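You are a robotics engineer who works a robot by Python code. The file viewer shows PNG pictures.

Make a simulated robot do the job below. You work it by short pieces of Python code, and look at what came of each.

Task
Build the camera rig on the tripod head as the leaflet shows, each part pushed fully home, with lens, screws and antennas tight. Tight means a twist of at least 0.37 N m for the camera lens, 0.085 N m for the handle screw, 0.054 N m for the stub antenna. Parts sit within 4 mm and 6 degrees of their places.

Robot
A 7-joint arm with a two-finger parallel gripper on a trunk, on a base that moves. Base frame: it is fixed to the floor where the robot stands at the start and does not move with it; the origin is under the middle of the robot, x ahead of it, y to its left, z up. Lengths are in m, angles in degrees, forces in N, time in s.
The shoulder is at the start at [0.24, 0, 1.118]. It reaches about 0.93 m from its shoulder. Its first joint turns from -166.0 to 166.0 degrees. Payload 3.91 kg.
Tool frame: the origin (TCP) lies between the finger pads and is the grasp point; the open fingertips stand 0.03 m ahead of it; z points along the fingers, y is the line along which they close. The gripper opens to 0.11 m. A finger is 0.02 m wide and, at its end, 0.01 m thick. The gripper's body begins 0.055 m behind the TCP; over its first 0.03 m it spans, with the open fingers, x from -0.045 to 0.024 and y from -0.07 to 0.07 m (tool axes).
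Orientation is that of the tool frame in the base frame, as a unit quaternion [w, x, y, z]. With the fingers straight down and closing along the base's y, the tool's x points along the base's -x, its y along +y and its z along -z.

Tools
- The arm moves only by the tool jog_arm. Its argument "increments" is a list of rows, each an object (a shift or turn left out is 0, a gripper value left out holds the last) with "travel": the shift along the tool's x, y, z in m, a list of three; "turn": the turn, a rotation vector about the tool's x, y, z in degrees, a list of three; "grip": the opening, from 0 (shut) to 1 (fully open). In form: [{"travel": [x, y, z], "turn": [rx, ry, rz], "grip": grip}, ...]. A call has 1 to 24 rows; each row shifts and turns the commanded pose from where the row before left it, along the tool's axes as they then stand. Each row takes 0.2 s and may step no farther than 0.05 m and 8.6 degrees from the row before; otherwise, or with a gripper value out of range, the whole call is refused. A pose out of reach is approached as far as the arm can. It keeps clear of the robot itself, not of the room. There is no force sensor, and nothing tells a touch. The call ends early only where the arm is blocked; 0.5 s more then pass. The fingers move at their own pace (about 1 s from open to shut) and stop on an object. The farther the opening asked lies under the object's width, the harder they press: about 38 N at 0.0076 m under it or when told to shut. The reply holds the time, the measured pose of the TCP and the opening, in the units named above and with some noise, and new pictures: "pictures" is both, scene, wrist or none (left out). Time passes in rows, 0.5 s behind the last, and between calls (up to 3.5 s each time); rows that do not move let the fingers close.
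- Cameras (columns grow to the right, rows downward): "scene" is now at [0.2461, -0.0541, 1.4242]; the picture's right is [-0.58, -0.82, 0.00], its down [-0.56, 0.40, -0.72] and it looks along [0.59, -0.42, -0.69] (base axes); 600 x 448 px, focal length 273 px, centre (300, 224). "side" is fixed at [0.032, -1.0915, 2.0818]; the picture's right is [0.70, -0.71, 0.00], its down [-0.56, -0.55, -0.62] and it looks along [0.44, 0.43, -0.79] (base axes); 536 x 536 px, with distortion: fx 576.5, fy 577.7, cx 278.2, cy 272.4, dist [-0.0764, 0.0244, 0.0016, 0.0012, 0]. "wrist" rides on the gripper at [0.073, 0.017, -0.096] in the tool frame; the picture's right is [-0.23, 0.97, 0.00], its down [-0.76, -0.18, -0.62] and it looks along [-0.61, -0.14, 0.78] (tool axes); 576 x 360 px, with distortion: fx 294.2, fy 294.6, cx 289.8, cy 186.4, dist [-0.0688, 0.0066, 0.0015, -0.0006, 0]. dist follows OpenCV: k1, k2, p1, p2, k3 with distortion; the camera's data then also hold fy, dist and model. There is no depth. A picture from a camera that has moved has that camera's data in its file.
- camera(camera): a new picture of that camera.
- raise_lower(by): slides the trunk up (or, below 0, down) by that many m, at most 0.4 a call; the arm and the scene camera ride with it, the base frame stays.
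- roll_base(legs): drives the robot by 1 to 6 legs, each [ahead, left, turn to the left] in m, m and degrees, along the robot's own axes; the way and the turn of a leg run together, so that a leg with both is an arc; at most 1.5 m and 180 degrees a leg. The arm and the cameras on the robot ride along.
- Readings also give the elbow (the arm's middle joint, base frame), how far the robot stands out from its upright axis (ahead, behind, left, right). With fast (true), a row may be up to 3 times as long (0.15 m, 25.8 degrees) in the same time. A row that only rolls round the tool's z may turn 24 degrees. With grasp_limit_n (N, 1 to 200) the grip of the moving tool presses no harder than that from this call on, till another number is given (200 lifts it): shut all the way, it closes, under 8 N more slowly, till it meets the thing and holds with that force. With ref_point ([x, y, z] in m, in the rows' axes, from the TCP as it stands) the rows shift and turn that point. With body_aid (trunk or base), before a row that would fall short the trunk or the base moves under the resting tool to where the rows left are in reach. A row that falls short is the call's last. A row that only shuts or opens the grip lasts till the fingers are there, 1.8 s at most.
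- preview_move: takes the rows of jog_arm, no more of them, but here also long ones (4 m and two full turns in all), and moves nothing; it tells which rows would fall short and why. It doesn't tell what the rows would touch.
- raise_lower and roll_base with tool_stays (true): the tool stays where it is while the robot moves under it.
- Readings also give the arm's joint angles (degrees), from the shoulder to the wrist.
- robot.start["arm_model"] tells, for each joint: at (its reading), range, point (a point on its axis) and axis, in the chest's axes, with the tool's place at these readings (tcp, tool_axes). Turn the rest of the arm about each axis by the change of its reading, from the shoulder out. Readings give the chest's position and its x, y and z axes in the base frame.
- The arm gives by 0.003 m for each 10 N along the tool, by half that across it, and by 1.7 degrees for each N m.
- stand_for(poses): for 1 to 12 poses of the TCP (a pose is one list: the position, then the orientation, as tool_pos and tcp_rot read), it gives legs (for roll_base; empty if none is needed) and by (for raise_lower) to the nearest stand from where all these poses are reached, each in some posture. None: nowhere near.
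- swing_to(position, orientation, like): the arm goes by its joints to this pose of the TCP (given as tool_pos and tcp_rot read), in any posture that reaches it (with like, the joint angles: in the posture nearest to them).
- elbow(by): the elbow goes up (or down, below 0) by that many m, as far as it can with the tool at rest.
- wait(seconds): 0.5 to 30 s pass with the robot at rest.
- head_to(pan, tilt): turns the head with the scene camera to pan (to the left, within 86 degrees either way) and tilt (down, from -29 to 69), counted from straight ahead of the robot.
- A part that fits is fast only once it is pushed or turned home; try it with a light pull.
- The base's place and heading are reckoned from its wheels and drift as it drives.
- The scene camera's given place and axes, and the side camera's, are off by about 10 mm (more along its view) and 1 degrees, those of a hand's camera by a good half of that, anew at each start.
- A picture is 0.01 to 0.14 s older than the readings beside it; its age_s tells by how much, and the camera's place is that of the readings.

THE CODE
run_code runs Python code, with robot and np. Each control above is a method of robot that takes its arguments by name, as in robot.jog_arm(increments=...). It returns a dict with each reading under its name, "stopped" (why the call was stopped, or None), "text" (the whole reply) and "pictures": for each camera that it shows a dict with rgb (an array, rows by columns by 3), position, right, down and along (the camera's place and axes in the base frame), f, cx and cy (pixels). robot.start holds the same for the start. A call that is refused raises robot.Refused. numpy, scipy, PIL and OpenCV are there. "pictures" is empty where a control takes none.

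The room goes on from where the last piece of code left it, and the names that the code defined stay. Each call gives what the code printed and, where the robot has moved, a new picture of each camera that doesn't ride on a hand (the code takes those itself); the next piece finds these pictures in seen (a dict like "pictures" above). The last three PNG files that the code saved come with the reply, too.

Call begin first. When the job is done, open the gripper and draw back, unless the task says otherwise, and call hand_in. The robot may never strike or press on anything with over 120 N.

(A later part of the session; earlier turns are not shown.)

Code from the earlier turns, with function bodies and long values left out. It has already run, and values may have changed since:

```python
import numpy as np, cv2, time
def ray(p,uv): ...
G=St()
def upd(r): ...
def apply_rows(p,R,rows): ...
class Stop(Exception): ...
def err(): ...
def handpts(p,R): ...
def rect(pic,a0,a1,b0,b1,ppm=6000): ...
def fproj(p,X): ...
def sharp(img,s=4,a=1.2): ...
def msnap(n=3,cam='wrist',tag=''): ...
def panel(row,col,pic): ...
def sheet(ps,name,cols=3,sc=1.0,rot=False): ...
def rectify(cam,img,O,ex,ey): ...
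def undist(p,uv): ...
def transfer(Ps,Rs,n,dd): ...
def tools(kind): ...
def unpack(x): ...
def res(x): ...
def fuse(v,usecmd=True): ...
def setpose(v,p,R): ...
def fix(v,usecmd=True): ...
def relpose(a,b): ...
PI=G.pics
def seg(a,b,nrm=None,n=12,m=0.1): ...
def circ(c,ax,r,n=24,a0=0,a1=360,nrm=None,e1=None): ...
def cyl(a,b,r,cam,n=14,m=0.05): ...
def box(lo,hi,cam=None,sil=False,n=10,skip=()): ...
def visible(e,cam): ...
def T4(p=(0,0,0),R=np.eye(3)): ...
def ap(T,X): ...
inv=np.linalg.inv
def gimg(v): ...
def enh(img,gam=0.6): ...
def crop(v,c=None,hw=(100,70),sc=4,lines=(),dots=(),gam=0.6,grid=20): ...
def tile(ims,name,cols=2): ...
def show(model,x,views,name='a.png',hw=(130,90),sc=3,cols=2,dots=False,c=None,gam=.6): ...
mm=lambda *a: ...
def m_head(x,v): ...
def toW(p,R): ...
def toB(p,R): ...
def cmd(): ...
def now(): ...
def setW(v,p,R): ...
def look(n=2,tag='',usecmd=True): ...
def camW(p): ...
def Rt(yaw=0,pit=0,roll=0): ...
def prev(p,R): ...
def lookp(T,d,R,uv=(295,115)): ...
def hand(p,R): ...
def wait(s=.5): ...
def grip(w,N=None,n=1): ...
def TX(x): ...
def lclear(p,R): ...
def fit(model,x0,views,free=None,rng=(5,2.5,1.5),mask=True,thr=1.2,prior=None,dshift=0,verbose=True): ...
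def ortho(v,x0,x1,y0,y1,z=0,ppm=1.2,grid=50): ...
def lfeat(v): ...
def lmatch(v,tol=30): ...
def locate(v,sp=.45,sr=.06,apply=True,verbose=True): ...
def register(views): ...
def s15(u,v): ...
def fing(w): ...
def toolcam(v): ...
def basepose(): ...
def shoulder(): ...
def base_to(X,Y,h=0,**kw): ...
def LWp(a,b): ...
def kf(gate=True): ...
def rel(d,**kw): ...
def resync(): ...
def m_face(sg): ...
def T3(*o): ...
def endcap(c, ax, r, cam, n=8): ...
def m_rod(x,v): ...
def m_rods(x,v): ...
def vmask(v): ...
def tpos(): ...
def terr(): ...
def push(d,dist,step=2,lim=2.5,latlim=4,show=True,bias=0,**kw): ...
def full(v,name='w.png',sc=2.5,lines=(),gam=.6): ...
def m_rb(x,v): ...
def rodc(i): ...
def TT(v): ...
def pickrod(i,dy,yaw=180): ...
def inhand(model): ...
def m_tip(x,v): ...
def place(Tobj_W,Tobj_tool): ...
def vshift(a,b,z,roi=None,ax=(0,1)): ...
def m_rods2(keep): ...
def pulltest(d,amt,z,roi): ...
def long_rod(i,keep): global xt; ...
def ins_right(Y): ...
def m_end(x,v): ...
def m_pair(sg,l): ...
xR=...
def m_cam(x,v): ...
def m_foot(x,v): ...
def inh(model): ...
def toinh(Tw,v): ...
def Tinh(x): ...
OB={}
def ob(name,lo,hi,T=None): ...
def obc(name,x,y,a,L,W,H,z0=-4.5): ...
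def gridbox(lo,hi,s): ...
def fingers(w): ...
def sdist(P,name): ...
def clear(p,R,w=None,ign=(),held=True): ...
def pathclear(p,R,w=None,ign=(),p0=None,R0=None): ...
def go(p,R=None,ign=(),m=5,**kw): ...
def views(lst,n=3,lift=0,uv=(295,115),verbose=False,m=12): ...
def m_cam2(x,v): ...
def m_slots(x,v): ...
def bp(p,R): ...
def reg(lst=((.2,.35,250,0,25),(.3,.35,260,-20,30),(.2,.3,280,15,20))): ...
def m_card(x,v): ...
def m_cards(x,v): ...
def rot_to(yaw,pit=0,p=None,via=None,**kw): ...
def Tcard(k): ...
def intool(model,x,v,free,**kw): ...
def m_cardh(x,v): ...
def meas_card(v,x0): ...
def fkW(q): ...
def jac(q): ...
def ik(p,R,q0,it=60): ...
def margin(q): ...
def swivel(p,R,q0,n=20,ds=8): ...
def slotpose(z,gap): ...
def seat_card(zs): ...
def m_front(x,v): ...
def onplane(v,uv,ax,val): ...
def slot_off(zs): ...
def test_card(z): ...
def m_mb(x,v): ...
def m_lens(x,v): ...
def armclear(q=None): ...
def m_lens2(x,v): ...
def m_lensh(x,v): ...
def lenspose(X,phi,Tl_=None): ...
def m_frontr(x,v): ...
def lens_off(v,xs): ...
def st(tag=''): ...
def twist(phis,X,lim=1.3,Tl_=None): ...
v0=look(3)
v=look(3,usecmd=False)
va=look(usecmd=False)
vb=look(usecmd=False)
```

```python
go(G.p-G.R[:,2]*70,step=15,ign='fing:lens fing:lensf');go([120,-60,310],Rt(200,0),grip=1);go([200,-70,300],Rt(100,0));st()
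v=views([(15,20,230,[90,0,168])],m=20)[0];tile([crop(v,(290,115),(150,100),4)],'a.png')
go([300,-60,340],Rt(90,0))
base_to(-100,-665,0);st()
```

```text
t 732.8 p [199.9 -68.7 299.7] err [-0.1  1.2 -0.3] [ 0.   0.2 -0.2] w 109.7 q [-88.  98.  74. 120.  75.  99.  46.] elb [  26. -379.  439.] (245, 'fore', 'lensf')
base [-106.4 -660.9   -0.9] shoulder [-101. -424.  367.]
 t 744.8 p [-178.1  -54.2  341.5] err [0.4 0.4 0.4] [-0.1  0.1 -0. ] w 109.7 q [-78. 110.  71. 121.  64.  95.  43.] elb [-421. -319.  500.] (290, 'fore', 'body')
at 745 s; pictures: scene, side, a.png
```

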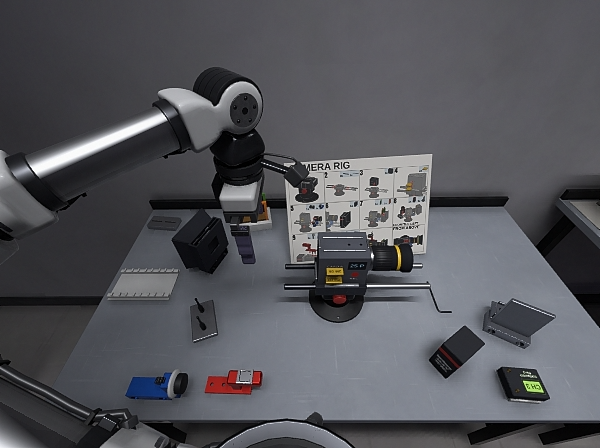

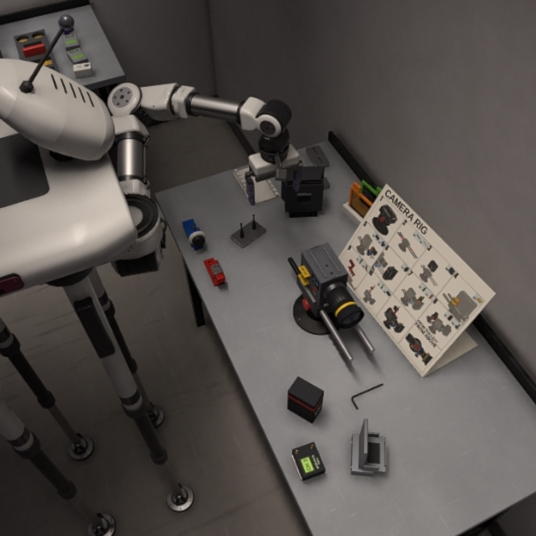

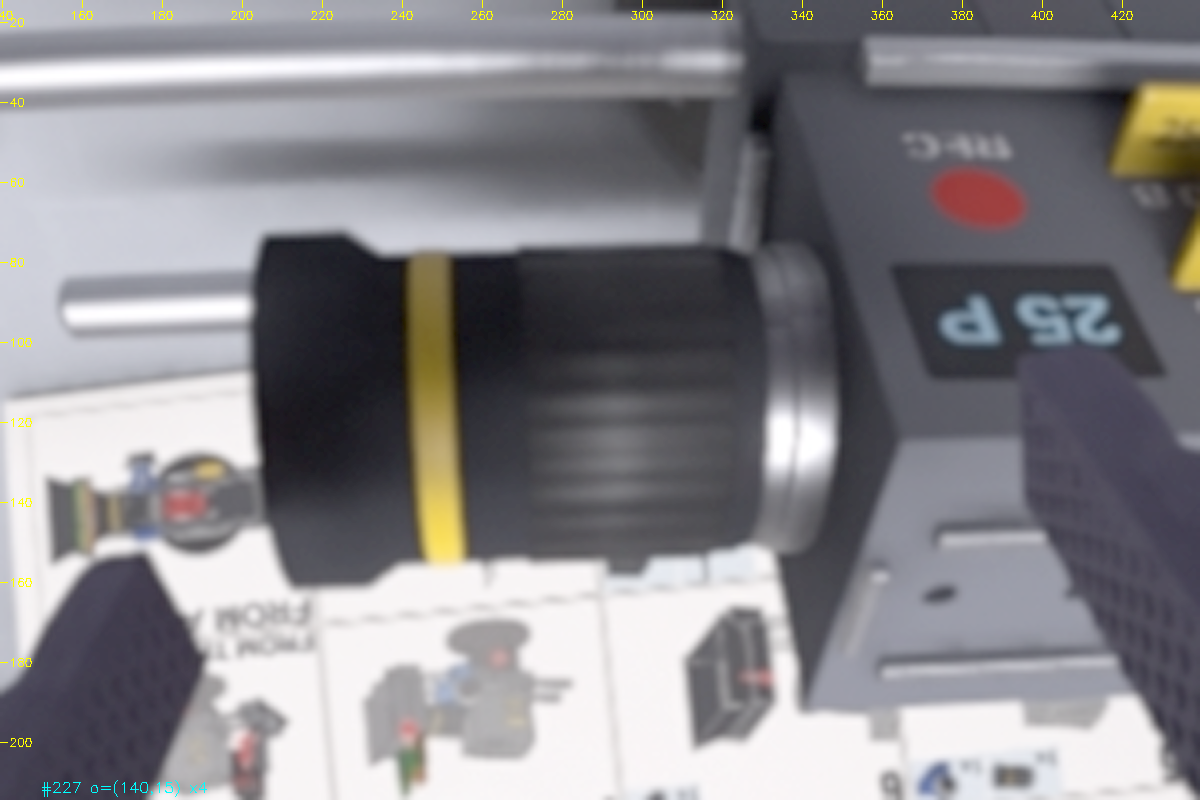

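```python
def reg(lst=((.2,.3,270,0,20),(.35,.25,270,20,25),(.15,.3,290,35,15)),m=40):
    vs=views([(yaw,pit,d,LWp(a,b)) for a,b,d,yaw,pit in lst],n=2,m=m)
    D=register(vs);G.p,G.R=cmd();print('base',np.round(basepose(),1));return D
go([-100,60,340],Rt(30,10));reg()
go([-150,40,330],Rt(60,0));go([-380,-170,240],Rt(120,0))
FF=np.array([-410,-232,35.])
FFV=views([(180,25,210,FF),(130,20,210,FF),(90,10,200,FF+[20,0,10]),(180,-15,200,FF),(230,20,210,FF),(270,15,210,FF+[10,0,0])],verbose=True,m=15)
tile([crop(v,(295,115),(125,100),2.5,gam=.6) for v in FFV],'a.png',3)
```

```text
drift [1.38 0.48] 0.285 [478, 399, 298]
[[ 0.27  0.56 -0.1   0.08 -0.03  0.12]
 [ 0.02 -0.12  0.23  0.04 -0.04 -0.05]
 [-0.31 -0.28 -0.43  0.02 -0.04 -0.01]]
base [-101.8 -660.9   -0.6]
d=226 t 760.2 p [-412.2 -170.2  121.1] err [ 0.4 -0.  -0.9] [ 0.   0.2 -0.2] w 109.7 q [-96.  97. 105. 111.  83.  98. -13.] elb [-459. -428.  407.] (154, 'fore', 'matte')
d=226 t 764.2 p [-369.9 -194.3  127.6] err [0.6 0.7 0. ] [ 0.2 -0.  -0.1] w 109.7 q [-103.  101.  103.  133.   98.   91.   20.] elb [-452. -469.  428.] (184, 'fore', 'ff')
kf: large error [ 2.9 -0.3 -0.3  1.3 -0.1  5.1]
kf: large error [3.9 0.3 0.  1.4 0.  5.1]
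d=200 t 767.4 p [-369.4 -223.8  124.5] err [-1.8  3.3  0.3] [-0.4  1.2  5.3] w 109.7 q [-117.  101.  102.  140.  102.   80.   60.] elb [-431. -550.  423.] (180, 'fore', 'ff')
180 -15 [-413.0119 -241.2801  139.8039] would fall short: row 1, 2, 3, 4 (row 1: the arm would meet the robot's body; short by 0.004 m and 8.0 degrees; another posture of the arm reaches the
kf: large error [ 2.5  0.  -0.5  1.2 -0.2  4.9]
kf: large error [-2.3  3.   1.7  1.5 -0.2  5.2]
kf: large error [-2.4  2.9  0.7  1.5 -0.1  4.9]
d=234 t 774.6 p [-458.6 -199.   134.2] err [-1.6 -3.5  0.9] [-0.5  1.4  4.9] w 109.7 q [-108.  102.  105.  105.   68.   86.  -47.] elb [-446. -496.  433.] (190, 'fore', 'ff')
270 15 [-435.51   -236.1224  119.6162] would fall short: row 2 (row 2: the arm would meet the robot's body; short by 0.004 m and 3.0 degrees; the last pose is in reach with the trunk moved
at 775 s; pictures: scene, side, a.png
```

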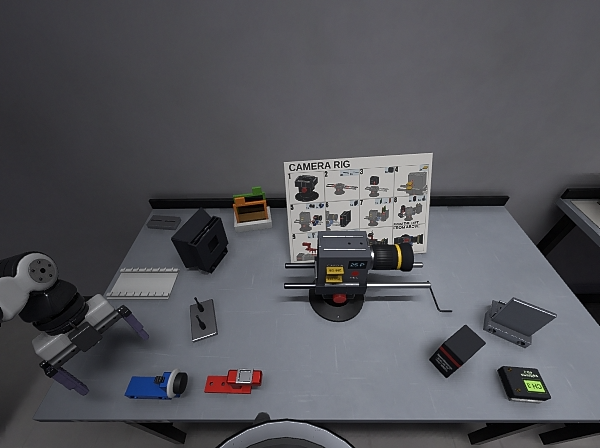

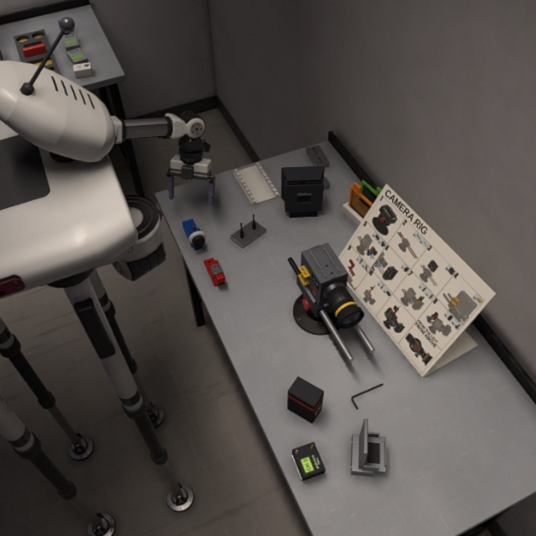

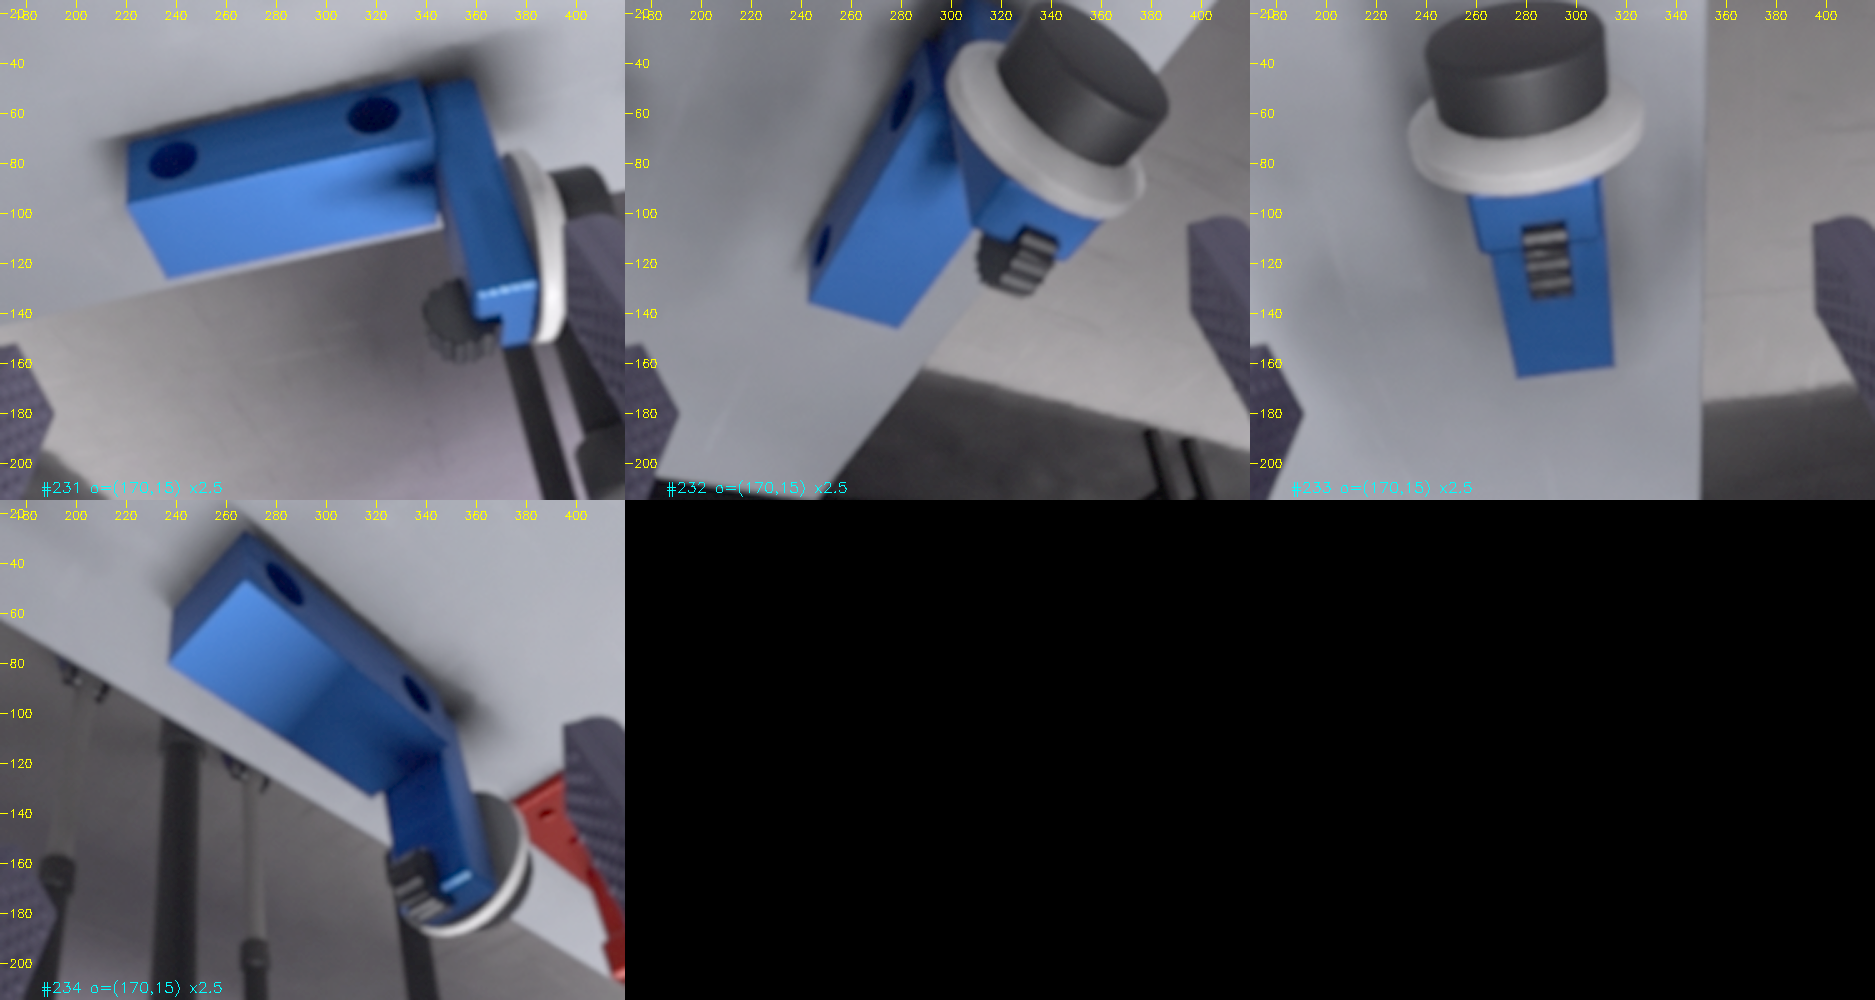

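```python
print({k for l in G.log for k in l}-set(G.log[0]));print([{k:l[k] for k in l if k not in G.log[0]} for l in G.log[-40:] if set(l)-set(G.log[0])])
def jog(rows,soft=False,**kw):
    for i in range(0,len(rows),24):
        ch=rows[i:i+24]
        r=upd(robot.jog_arm(increments=ch,**kw))
        G.cp,G.cR=apply_rows(G.cp,G.cR,ch)
        for x in ch:
            if 'grip' in x:G.grip=x['grip']
        if r['stopped'] or 'short' in r['text']:
            print('STOPPED/SHORT:',r['stopped']);print(r['text']);resync()
            if not soft: raise Stop(r['stopped'] or 'short')
            return r
    return r
resync();st()
for v in FFV[2:]: fix(v,False);setW(v,*toW(v['tp'],v['tR']))
print(T3(231,221,96.5,232,243,136,233,276.5,165.5,234,267,46.5),T3(231,237,126,232,279,146,233,315.5,161,234,237,80),T3(231,220.5,72,234,268,28),T3(231,239,79,232,249,113,234,283.5,48),T3(231,319,61,232,281,57,234,336,92),'tower top',T3(231,361,132,232,309,106,233,261,115,234,345,167),T3(231,384,127,234,358,162),sep='\n')
```

```text
{'out of reach, approached as far as the arm can'}
[{'out of reach, approached as far as the arm can': "row 7 (row 7: the arm would meet the robot's body; short by 0.004 m and 5.0 degrees)"}]
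 t 774.6 p [-458.6 -199.   134.2] err [ 1.1  0.3 -0.3] [ 0.  -0.   0.1] w 109.7 q [-108.  102.  105.  105.   68.   86.  -47.] elb [-446. -496.  433.] (190, 'fore', 'ff')
(array([-459.4648, -207.6296,   22.0077]), array([0.4004, 0.148 , 0.1721, 0.306 ]))
(array([-460.1222, -242.2903,   22.2492]), array([0.2473, 0.4133, 0.1948, 0.023 ]))
(array([-459.2075, -206.7304,   -1.8211]), array([0.4648, 0.4648]))
(array([-444.8267, -207.4734,    8.634 ]), array([0.5499, 0.4176, 0.1834]))
(array([-385.2254, -208.9876,    8.8127]), array([0.2735, 0.1816, 0.1384]))
tower top
(array([-370.5949, -216.8834,   71.9997]), array([1.7662, 1.6875, 3.579 , 6.1332]))
(array([-354.0953, -222.0099,   63.6995]), array([3.2169, 3.2169]))
at 775 s; pictures: none, as the robot has not moved
```

```python
# local frame as assembled: x along the rods, knob toward -y, origin midway between the holes
def m_ff(x,v):
    def ef(cam):
        h=x['T']/2;E=[]
        E+=[e for e in box([-h,-x['L']/2,-x['hb']],[h,x['L']/2,x['ht']],skip=('y-',),n=12)]
        for s in(1,-1):
            if s*cam[0]>60: E+=[circ([s*h,t*30,0],[1,0,0],x['r'],16) for t in(1,-1)]
        g=x['Tt']/2
        if x.get('tower',1):
            E+=[seg([s*g,x['y0'],x['zt']],[s*g,x['y1'],x['zt']],n=5,m=.15) for s in(1,-1)]+[seg([s*g,x['y0'],x['zt']],[s*7,x['y0'],x['zt']],n=4,m=.15) for s in(1,-1)]
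            for s in(1,-1):
                if s*cam[0]>60: E+=[seg([s*g,y,-10],[s*g,y,x['zt']],n=10) for y in(x['y0'],x['y1']) if y==x['y0'] or cam[1]>x['y1']]
        return E
    return TX(x),ef
xF=dict(x=-415.3,y=-225.7,z=8.8,a=88.7,T=35,L=88,hb=13.3,ht=13.3,r=7.8,Tt=35,y0=-44.5,y1=-59,zt=58)
print(T3(231,361,132,232,309,106,233,261,115),T3(232,347,120,233,310,110,231,371,153))
xF=fit(m_ff,xF,FFV,'x y z a T L hb ht r',dshift=.45,rng=(4,2,1.5));
xF=fit(m_ff,xF,FFV,'x y z a Tt y0 y1 zt',dshift=.45,rng=(7,4,2,1.5));show(m_ff,xF,FFV,hw=(115,90),sc=3.6,cols=2)
```

```text
(array([-369.0568, -213.8992,   73.3073]), array([0.2614, 0.2864, 0.3447])) (array([-365.5288, -238.3623,   76.897 ]), array([1.2399, 2.6608, 3.1035]))
fit n [121, 112, 39, 123] med 0.24 x=-415.26(0.41) y=-225.25(0.34) z=9.93(0.41) a=88.81(0.08) T=35.43(0.12) L=88.86(0.30) hb=16.95(0.24) ht=13.27(0.14) r=7.54(0.07)
 shifts [[0.2, -0.2, 0.0], [-0.8, -0.2, 0.1], [-0.2, 0.5, -0.0], [0.5, 0.0, -0.2]]
fit n [125, 112, 53, 135] med 0.24 x=-415.09(0.36) y=-225.74(0.37) z=9.33(0.40) a=88.53(0.07) Tt=27.25(0.20) y0=-45.49(0.15) y1=-60.97(0.20) zt=63.66(0.15)
 shifts [[0.6, -0.2, -0.1], [-0.2, -0.4, 0.1], [-0.3, 0.3, -0.8], [0.1, 0.4, 0.7]]
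at 775 s; pictures: a.png
```

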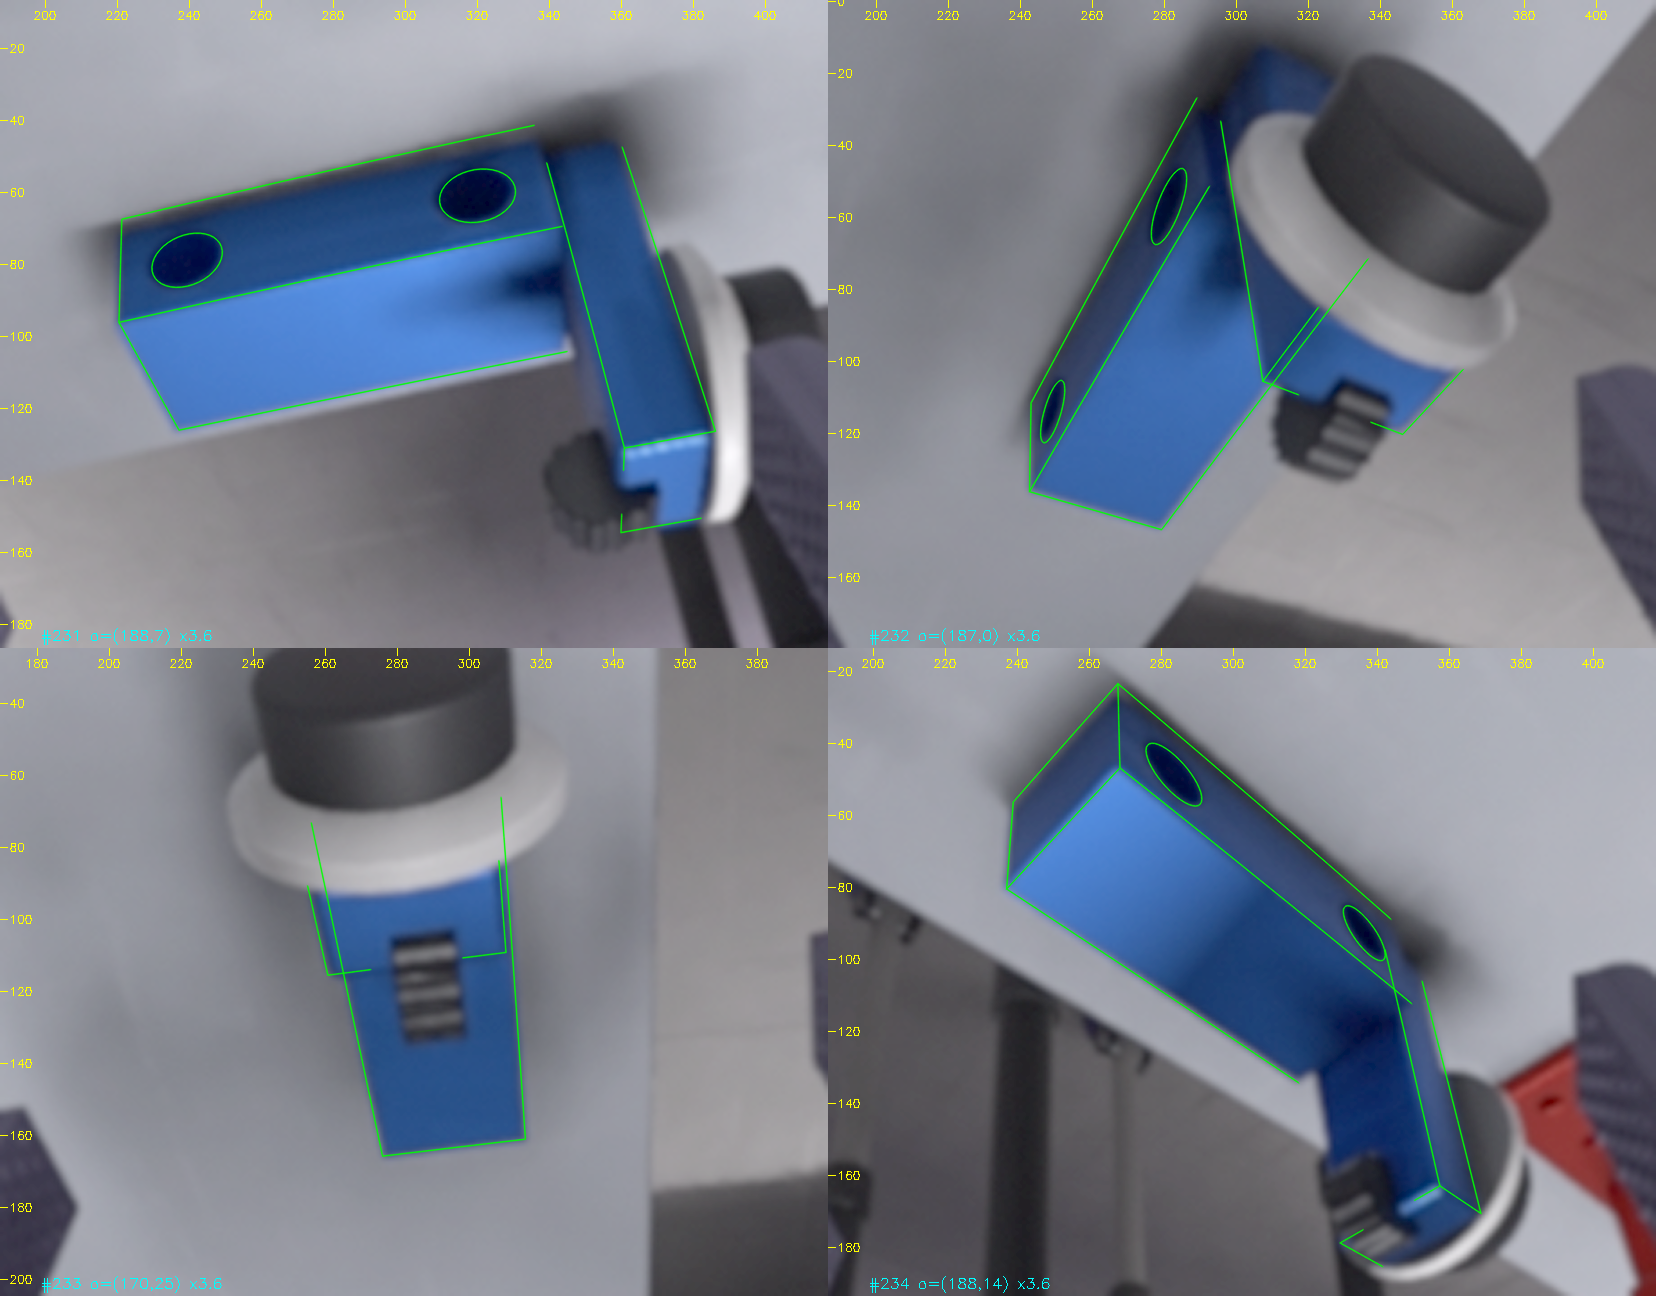

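```python
xF['hb']=13.6
Ti_=inv(TX(xF))
def loc(i,uv,ax,val):
    o,d=ray(PI[i],uv);o=ap(Ti_,o);d=Ti_[:3,:3]@d;return o+d*(val-o[ax])/d[ax]
for uv in[(338.5,140),(341,131),(348,127),(341,150),(348,157)]: print(loc(231,uv,0,5).round(1))
print([ap(Ti_,T3(*a)[0]).round(1) for a in[(233,281.5,134,232,321,131),(233,279,105,232,330,106,231,371,141)]])
def m_gear(x,v):
    def ef(cam):
        E=[]
        if v['id'] in(231,232): E+=[circ([x['g'],x['gy'],x['gz']],[1,0,0],x['gr'],14,-140,-50)]
        if v['id']==233: E+=[seg([-4,x['gy']+x['gr']*.6,x['gz']+x['gr']*.8],[4,x['gy']+x['gr']*.6,x['gz']+x['gr']*.8],n=3)][:0]
        E+=[circ([0,x['dy'],x['dz']],[0,1,0],x['dr'],16,-80,80)]
        return E
    return TX(xF),ef
xg=fit(m_gear,dict(g=5,gy=-44,gz=60,gr=11,dy=-63,dz=44,dr=27),[PI[231],PI[232],PI[233],PI[234]],'gy gz gr dy dz dr',rng=(6,3,2));show(m_gear,xg,FFV,hw=(60,60),sc=3.8,cols=4)
print('gear to lens axis',np.hypot(xg['gy'],xg['gz']-72.7)-xg['gr'])
```

```text
[  5.  -31.6  61.3]
[  5.  -34.5  54.6]
[  5.  -39.5  52.5]
[  5.  -31.9  69.1]
[  5.  -35.2  75.1]
[array([  3.2, -40.5,  75. ]), array([  2.7, -51.7,  65.2])]
fit n [23, 17, 16, 16] med 0.26 gy=-36.68(1.47) gz=60.93(0.36) gr=5.03(1.38) dy=-62.04(0.17) dz=44.67(0.46) dr=25.37(0.24)
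gear to lens axis 33.49306929875515
at 775 s; pictures: a.png
```

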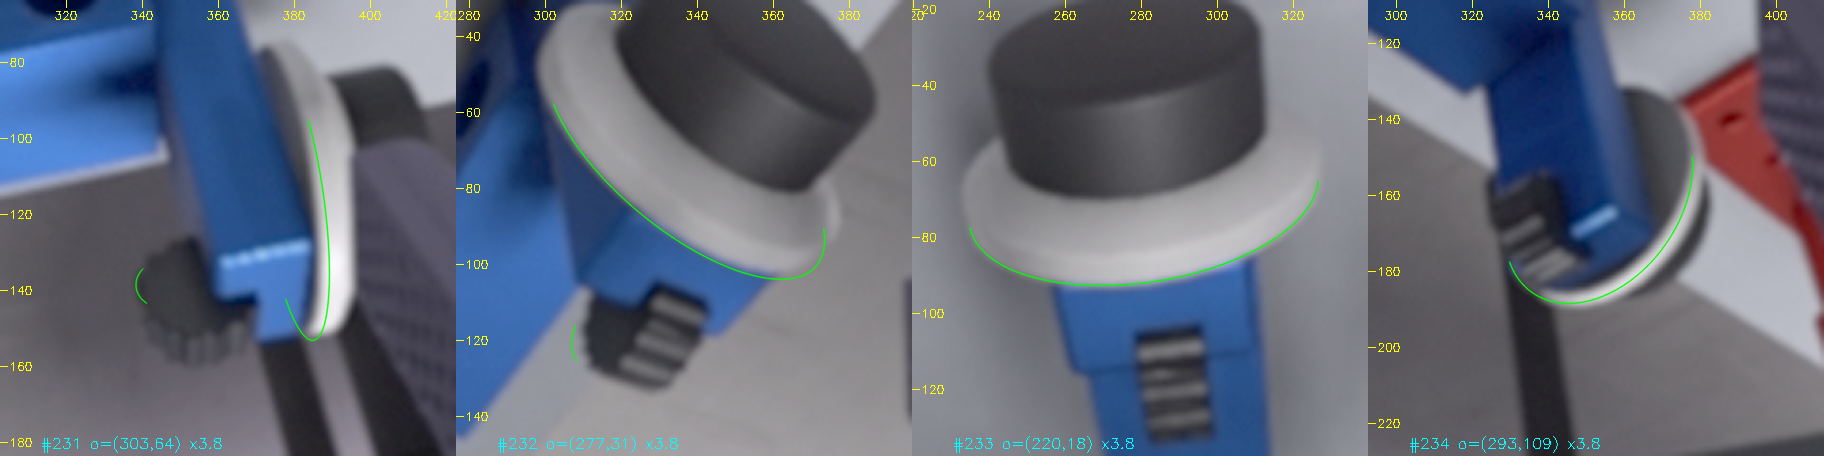

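```python
def m_ff(x,v):
    def ef(cam):
        h=x['T']/2;E=[]
        E+=[e for e in box([-h,-x['L']/2,-x['hb']],[h,x['L']/2,x['ht']],skip=('y-','z-'),n=12)]
        for s in(1,-1):
            if s*cam[0]>60: E+=[circ([s*h,t*30,0],[1,0,0],x['r'],16) for t in(1,-1)]
        g=x['Tt']/2
        if x.get('tower',1):
            E+=[seg([s*g,x['y0'],x['zt']],[s*g,x['y1'],x['zt']],n=5,m=.15) for s in(1,-1)]+[seg([s*g,x['y0'],x['zt']],[s*7,x['y0'],x['zt']],n=4,m=.15) for s in(1,-1)]
        return E
    return TX(x),ef
xF=fit(m_ff,xF,FFV,'x y z a T L ht r zt y0',dshift=.45,rng=(2,1.5))
del OB['ff'];ob('ffb',[-18,-45,-14],[18,45,14],TX(xF));ob('fft',[-14,-61,-14],[14,-45,64],TX(xF));ob('ffk',[-26,-86,19],[26,-62,71],TX(xF))
Rg=Rt(180+xF['a']);pg=ap(TX(xF),[0,-49.5,73.7]);print(pg,prev(pg+[0,0,70],Rg),prev(pg,Rg))
go(pg+[-30,30,75],Rt(250,0));go(pg+[0,0,55],Rg,grip=48/110);st();v1=look(3)
xa=fit(m_ff,xF,[v1],'x y a',rng=(3,1.5));print((inv(TT(v1))@TX(xa))[:3,3])
go(pg+[0,0,25],step=10,m=1.5);st();v=look(3);xa=fit(m_ff,xF,[v],'x y a',rng=(3,1.5));T=inv(TT(v))@TX(xa);print(ap(T,[0,-49.5,63.7]));show(m_ff,xa,[v1,v],hw=(110,110),sc=3.5)
```

```text
fit n [94, 96, 53, 103] med 0.17 x=-415.51(0.35) y=-226.01(0.29) z=8.51(0.49) a=88.53(0.07) T=35.58(0.12) L=89.14(0.27) ht=13.59(0.15) r=7.58(0.07) zt=64.15(0.21) y0=-45.87(0.16)
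 shifts [[0.3, 0.1, -0.2], [0.2, -0.2, 0.4], [-0.2, -0.1, -0.6], [-0.3, 0.1, 0.2]]
[-366.0277 -227.2809   82.2056] would fall short: row 2 (row 2: the arm would meet the robot's body; short by 0.027 m and 10.0 degrees; the last pose is in reach with the trunk moved by -0.05 m; with body_aid the robot looks for a place from which the rows are in reach) every row is in reach
STOPPED/SHORT: None
t: 777.1
tool_pos: [0.7016, -0.1484, 0.8977]
tcp_rot: [0.002, 0.871, 0.491, 0.0]
gripper_width: 0.0478
joint angles: [-117.9, 110.0, 102.0, 133.8, 83.0, 67.6, -94.6]
elbow: [0.4118, 0.0191, 1.2342]
out of reach, approached as far as the arm can: row 3 (row 3: the arm would meet the robot's body; short by 0.005 m and 2.0 degrees)
joints allow a turn about the tool's z of: [0.0, -10.0]
trunk travel left (down, up): [-0.631, 0.051]
robot x, y, heading: [0.1851, -0.2259, -23.8]
stands out: [0.505, 0.34, 0.383, 0.34]
chest position: [0.311, -0.2834, 1.118]
chest axes: [[0.9176, -0.3974, 0.0], [0.3974, 0.9176, -0.0001], [0.0001, 0.0001, 1.0]]
head pan, tilt: [0.0, 45.0]
Traceback (most recent call last):
  File "code51", line 55, in go
    return _go(p,R,**kw)
  File "code24", line 16, in go
    r=goto(pb,Rb,step/1000,astep,grip,nmin,**kw)
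  File "code5", line 39, in goto
    return jog(rows_to(G.cp,G.cR,np.array(p,float),R,step,astep,nmin,grip),**kw)
  File "code95", line 12, in jog
    if not soft: raise Stop(r['stopped'] or 'short')
                 ^^^^^^^^^^^^^^^^^^^^^^^^^^^^^^^^^^^
Stop: short
at 777 s; pictures: scene, side
```

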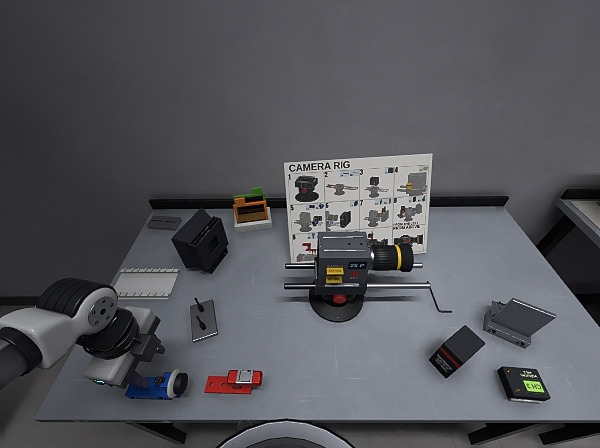

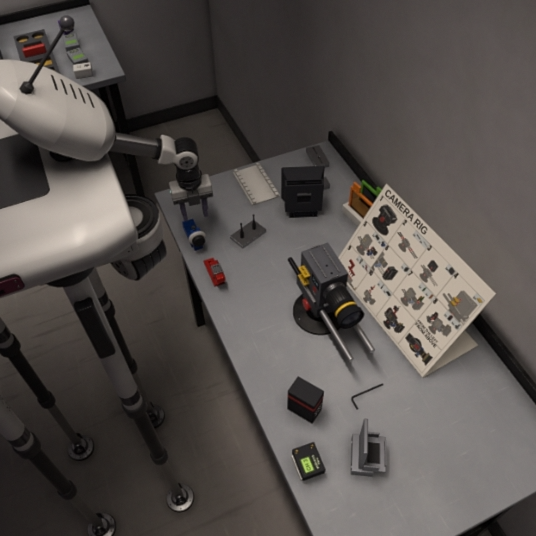

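```python
go([-440,-150,230],Rt(220,0));go([-300,-50,320],Rt(130,0),grip=1);go([-150,30,340],Rt(50,5))
base_to(-160,-765,0)
go([-100,60,340],Rt(30,10));reg();st()
```

```text
base [-158.2 -769.9   -0.3] shoulder [-158. -529.  363.]
drift [-1.01  0.21] 0.107 [428, 373, 291]
[[-0.23  0.3   0.38  0.03 -0.01  0.02]
 [-0.13 -0.06 -0.04 -0.04 -0.12 -0.  ]
 [ 0.47 -0.21  0.39  0.04 -0.   -0.01]]
base [-157.7 -770.    -0.2]
 t 796.1 p [-32.8 142.7 326.6] err [-1.2 -0.6  0.5] [ 0.2 -0.1 -0. ] w 110.1 q [-16. 105.  89.  57.  93.  96. 104.] elb [-217. -185.  458.] (218, 'fore', 'body')
at 796 s; pictures: scene, side
```

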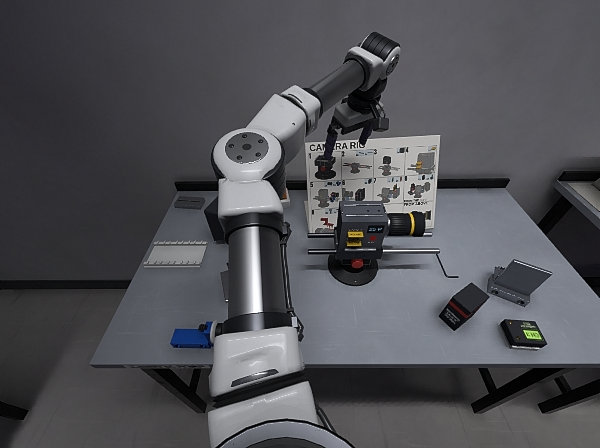

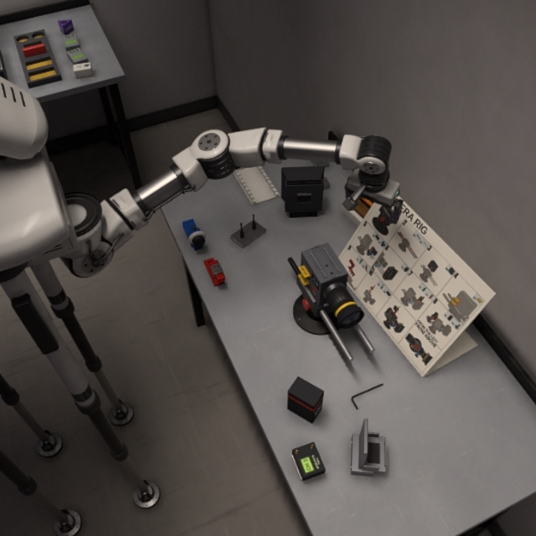

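```python
go([0,20,330],Rt(50,0));go([200,-40,290],Rt(70,0))
EV=views([(90,0,190,[205,0,95]),(30,15,200,[205,0,95]),(150,0,200,[205,0,95])],m=15)
xR=fit(m_pair(1,50),dict(xR,a=0,b=0),EV,'y z e0 e1 c' if 'c' in xR else 'y z e0 e1',dshift=.45);show(m_pair(1,50),xR,EV,'b.png',hw=(110,90),sc=2.5,cols=3)
rel([20,-30,110]);go([0,-120,320],Rt(180,0));go([-330,-170,220],Rt(240,0))
go(pg+[0,0,55],Rg,grip=48/110);st();v1=look(3)
xa=fit(m_ff,xF,[v1],'x y a',rng=(3,1.5));print(ap(inv(TT(v1))@TX(xa),[0,-49.5,63.7]))
go(pg+[0,0,28],step=10,m=1.5);st();v=look(3);xa=fit(m_ff,xF,[v],'x y a',rng=(3,1.5));T=inv(TT(v))@TX(xa);print(ap(T,[0,-49.5,63.7]));show(m_ff,xa,[v1,v],hw=(110,110),sc=3.5)
```

```text
fit n [94, 96, 94] med 0.14 y=0.72(0.29) z=95.46(0.38) e0=215.46(0.44) e1=215.50(0.43)
 shifts [[-0.7, -0.2, 0.1], [0.0, 0.0, 0.3], [0.6, 0.1, -0.4]]
 t 817.6 p [-368.1 -226.2  136.7] err [-1.8  0.8 -0.3] [ 0.  -0.3  0.2] w 48.0 q [-100.   93.   95.  130.   91.   84. -119.] elb [-518. -554.  379.] (202, 'fore', 'ffk')
fit n [33] med 0.24 x=-415.66(0.13) y=-225.40(0.12) a=89.33(0.31)
[-0.7802  0.7414 64.6586]
 t 818.7 p [-366.7 -226.3  110.5] err [-0.6  0.8  0.3] [ 0.1 -0.2  0.1] w 48.0 q [ -99.   91.   99.  130.   95.   82. -119.] elb [-518. -551.  366.] (176, 'fore', 'ffk')
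fit n [32] med 0.22 x=-415.50(0.14) y=-225.06(0.14) a=88.19(0.18)
[-0.0463  0.1722 38.275 ]
at 819 s; pictures: scene, side, b.png, a.png
```

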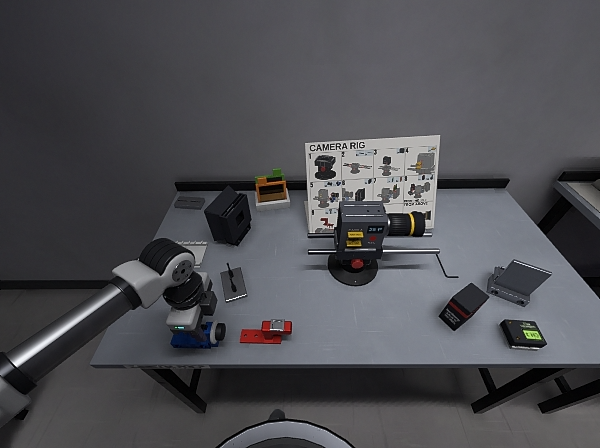

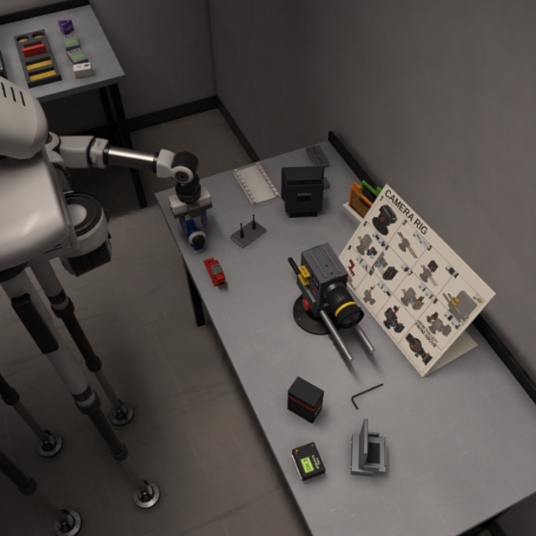

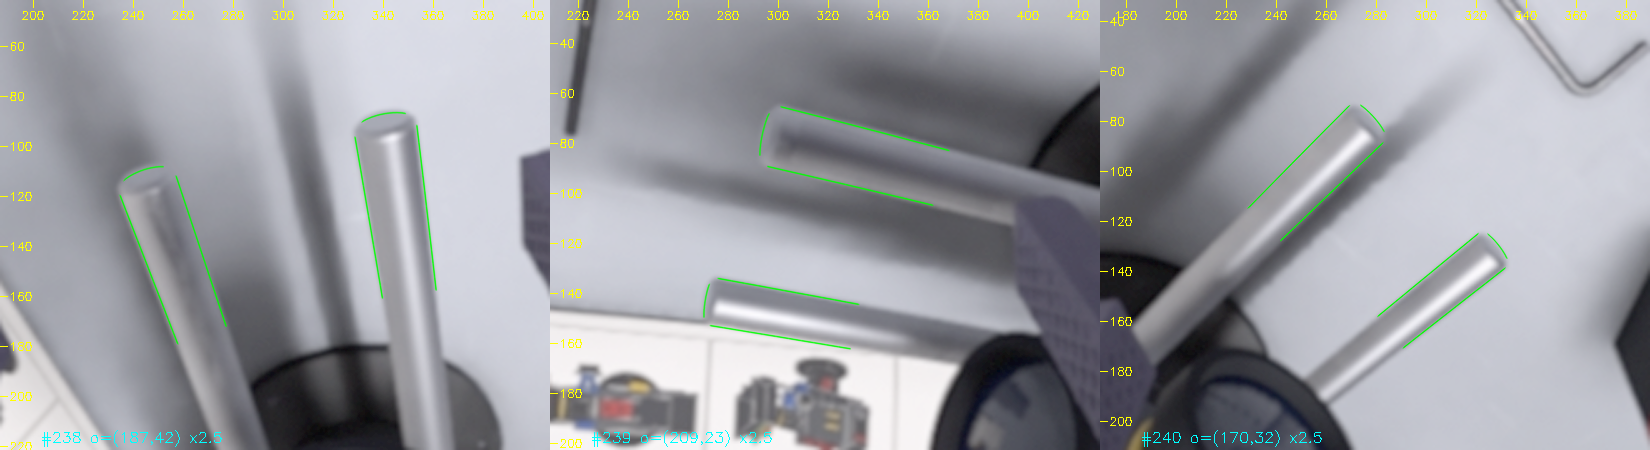

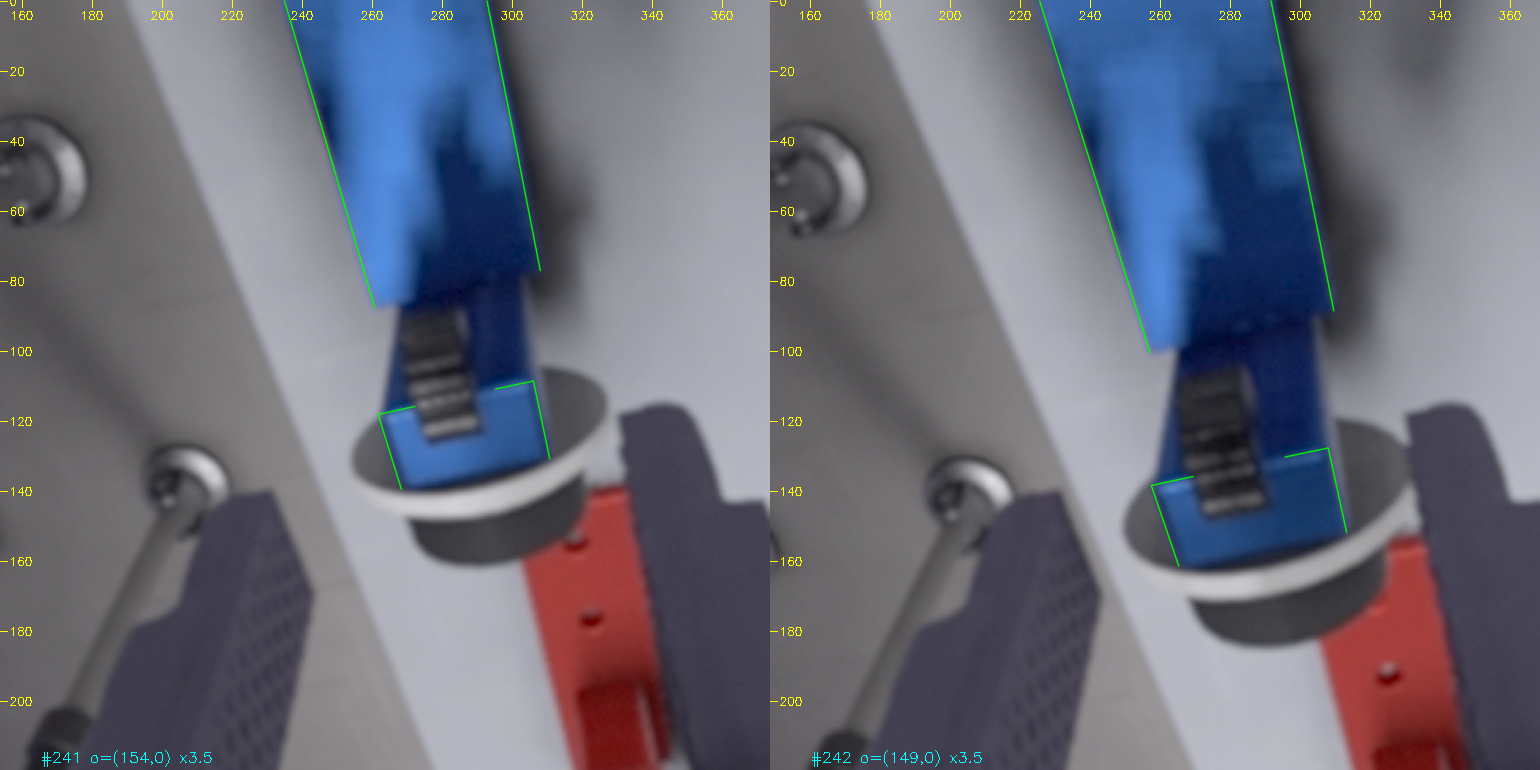

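```python
go(pg,step=8,m=1);st();va=look(3);xa=fit(m_ff,xF,[va],'x y z a',rng=(3,1.5));Ta=inv(TT(va))@TX(xa);print(Ta[:3,3])
grip(0,N=200,n=2);st();vb=look(3,usecmd=False);xb=fit(m_ff,xa,[vb],'x y z a',rng=(3,1.5));Tb=inv(TT(vb))@TX(xb);print(Tb[:3,3],(inv(TT(vb))@TX(xF))[:3,3])
for n in('ffb','fft','ffk'): del OB[n]
rel([0,0,10],step=5,free=False);rel([0,0,50],step=15);vc=look(3)
def rel_model(model,xb,Tb):
    def m(x,v):
        T,ef=model(xb,v);return TT(v)@Tb@TX(x),ef
    return m
Z6=dict(x=0,y=0,z=0,a=0,b=0,c=0)
xd=fit(rel_model(m_ff,xb,Tb),Z6,[vc],'x y z a c',rng=(3,1.5));show(rel_model(m_ff,xb,Tb),Z6,[vb,vc],hw=(110,110),sc=3.5)
```

```text
t 819.9 p [-366.9 -227.1   83.3] err [-0.8  0.1  1. ] [ 0.1 -0.2  0.1] w 48.0 q [ -99.   89.  103.  129.   98.   80. -119.] elb [-518. -548.  352.] (149, 'fore', 'ffk')
fit n [34] med 0.25 x=-417.54(0.38) y=-225.53(0.12) z=11.04(0.55) a=89.09(0.16)
[51.164   0.7879 71.684 ]
 t 820.9 p [-367.1 -226.2   82.7] err [-0.9  1.   0.4] [ 0.1 -0.2  0.1] w 27.2 q [ -99.   89.  103.  128.   98.   80. -119.] elb [-518. -549.  353.] (149, 'fore', 'ffk')
fit n [18] med 0.06 x=-417.05(0.48) y=-224.75(0.15) z=10.81(0.67) a=88.73(0.29)
[50.3289  0.8189 71.5553] [48.7685 -0.4138 73.863 ]
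fit n [19] med 0.05 x=-0.66(0.17) y=-1.57(1.94) z=-2.81(0.87) a=-0.09(0.49) c=0.72(2.50)
at 823 s; pictures: scene, side, a.png
```

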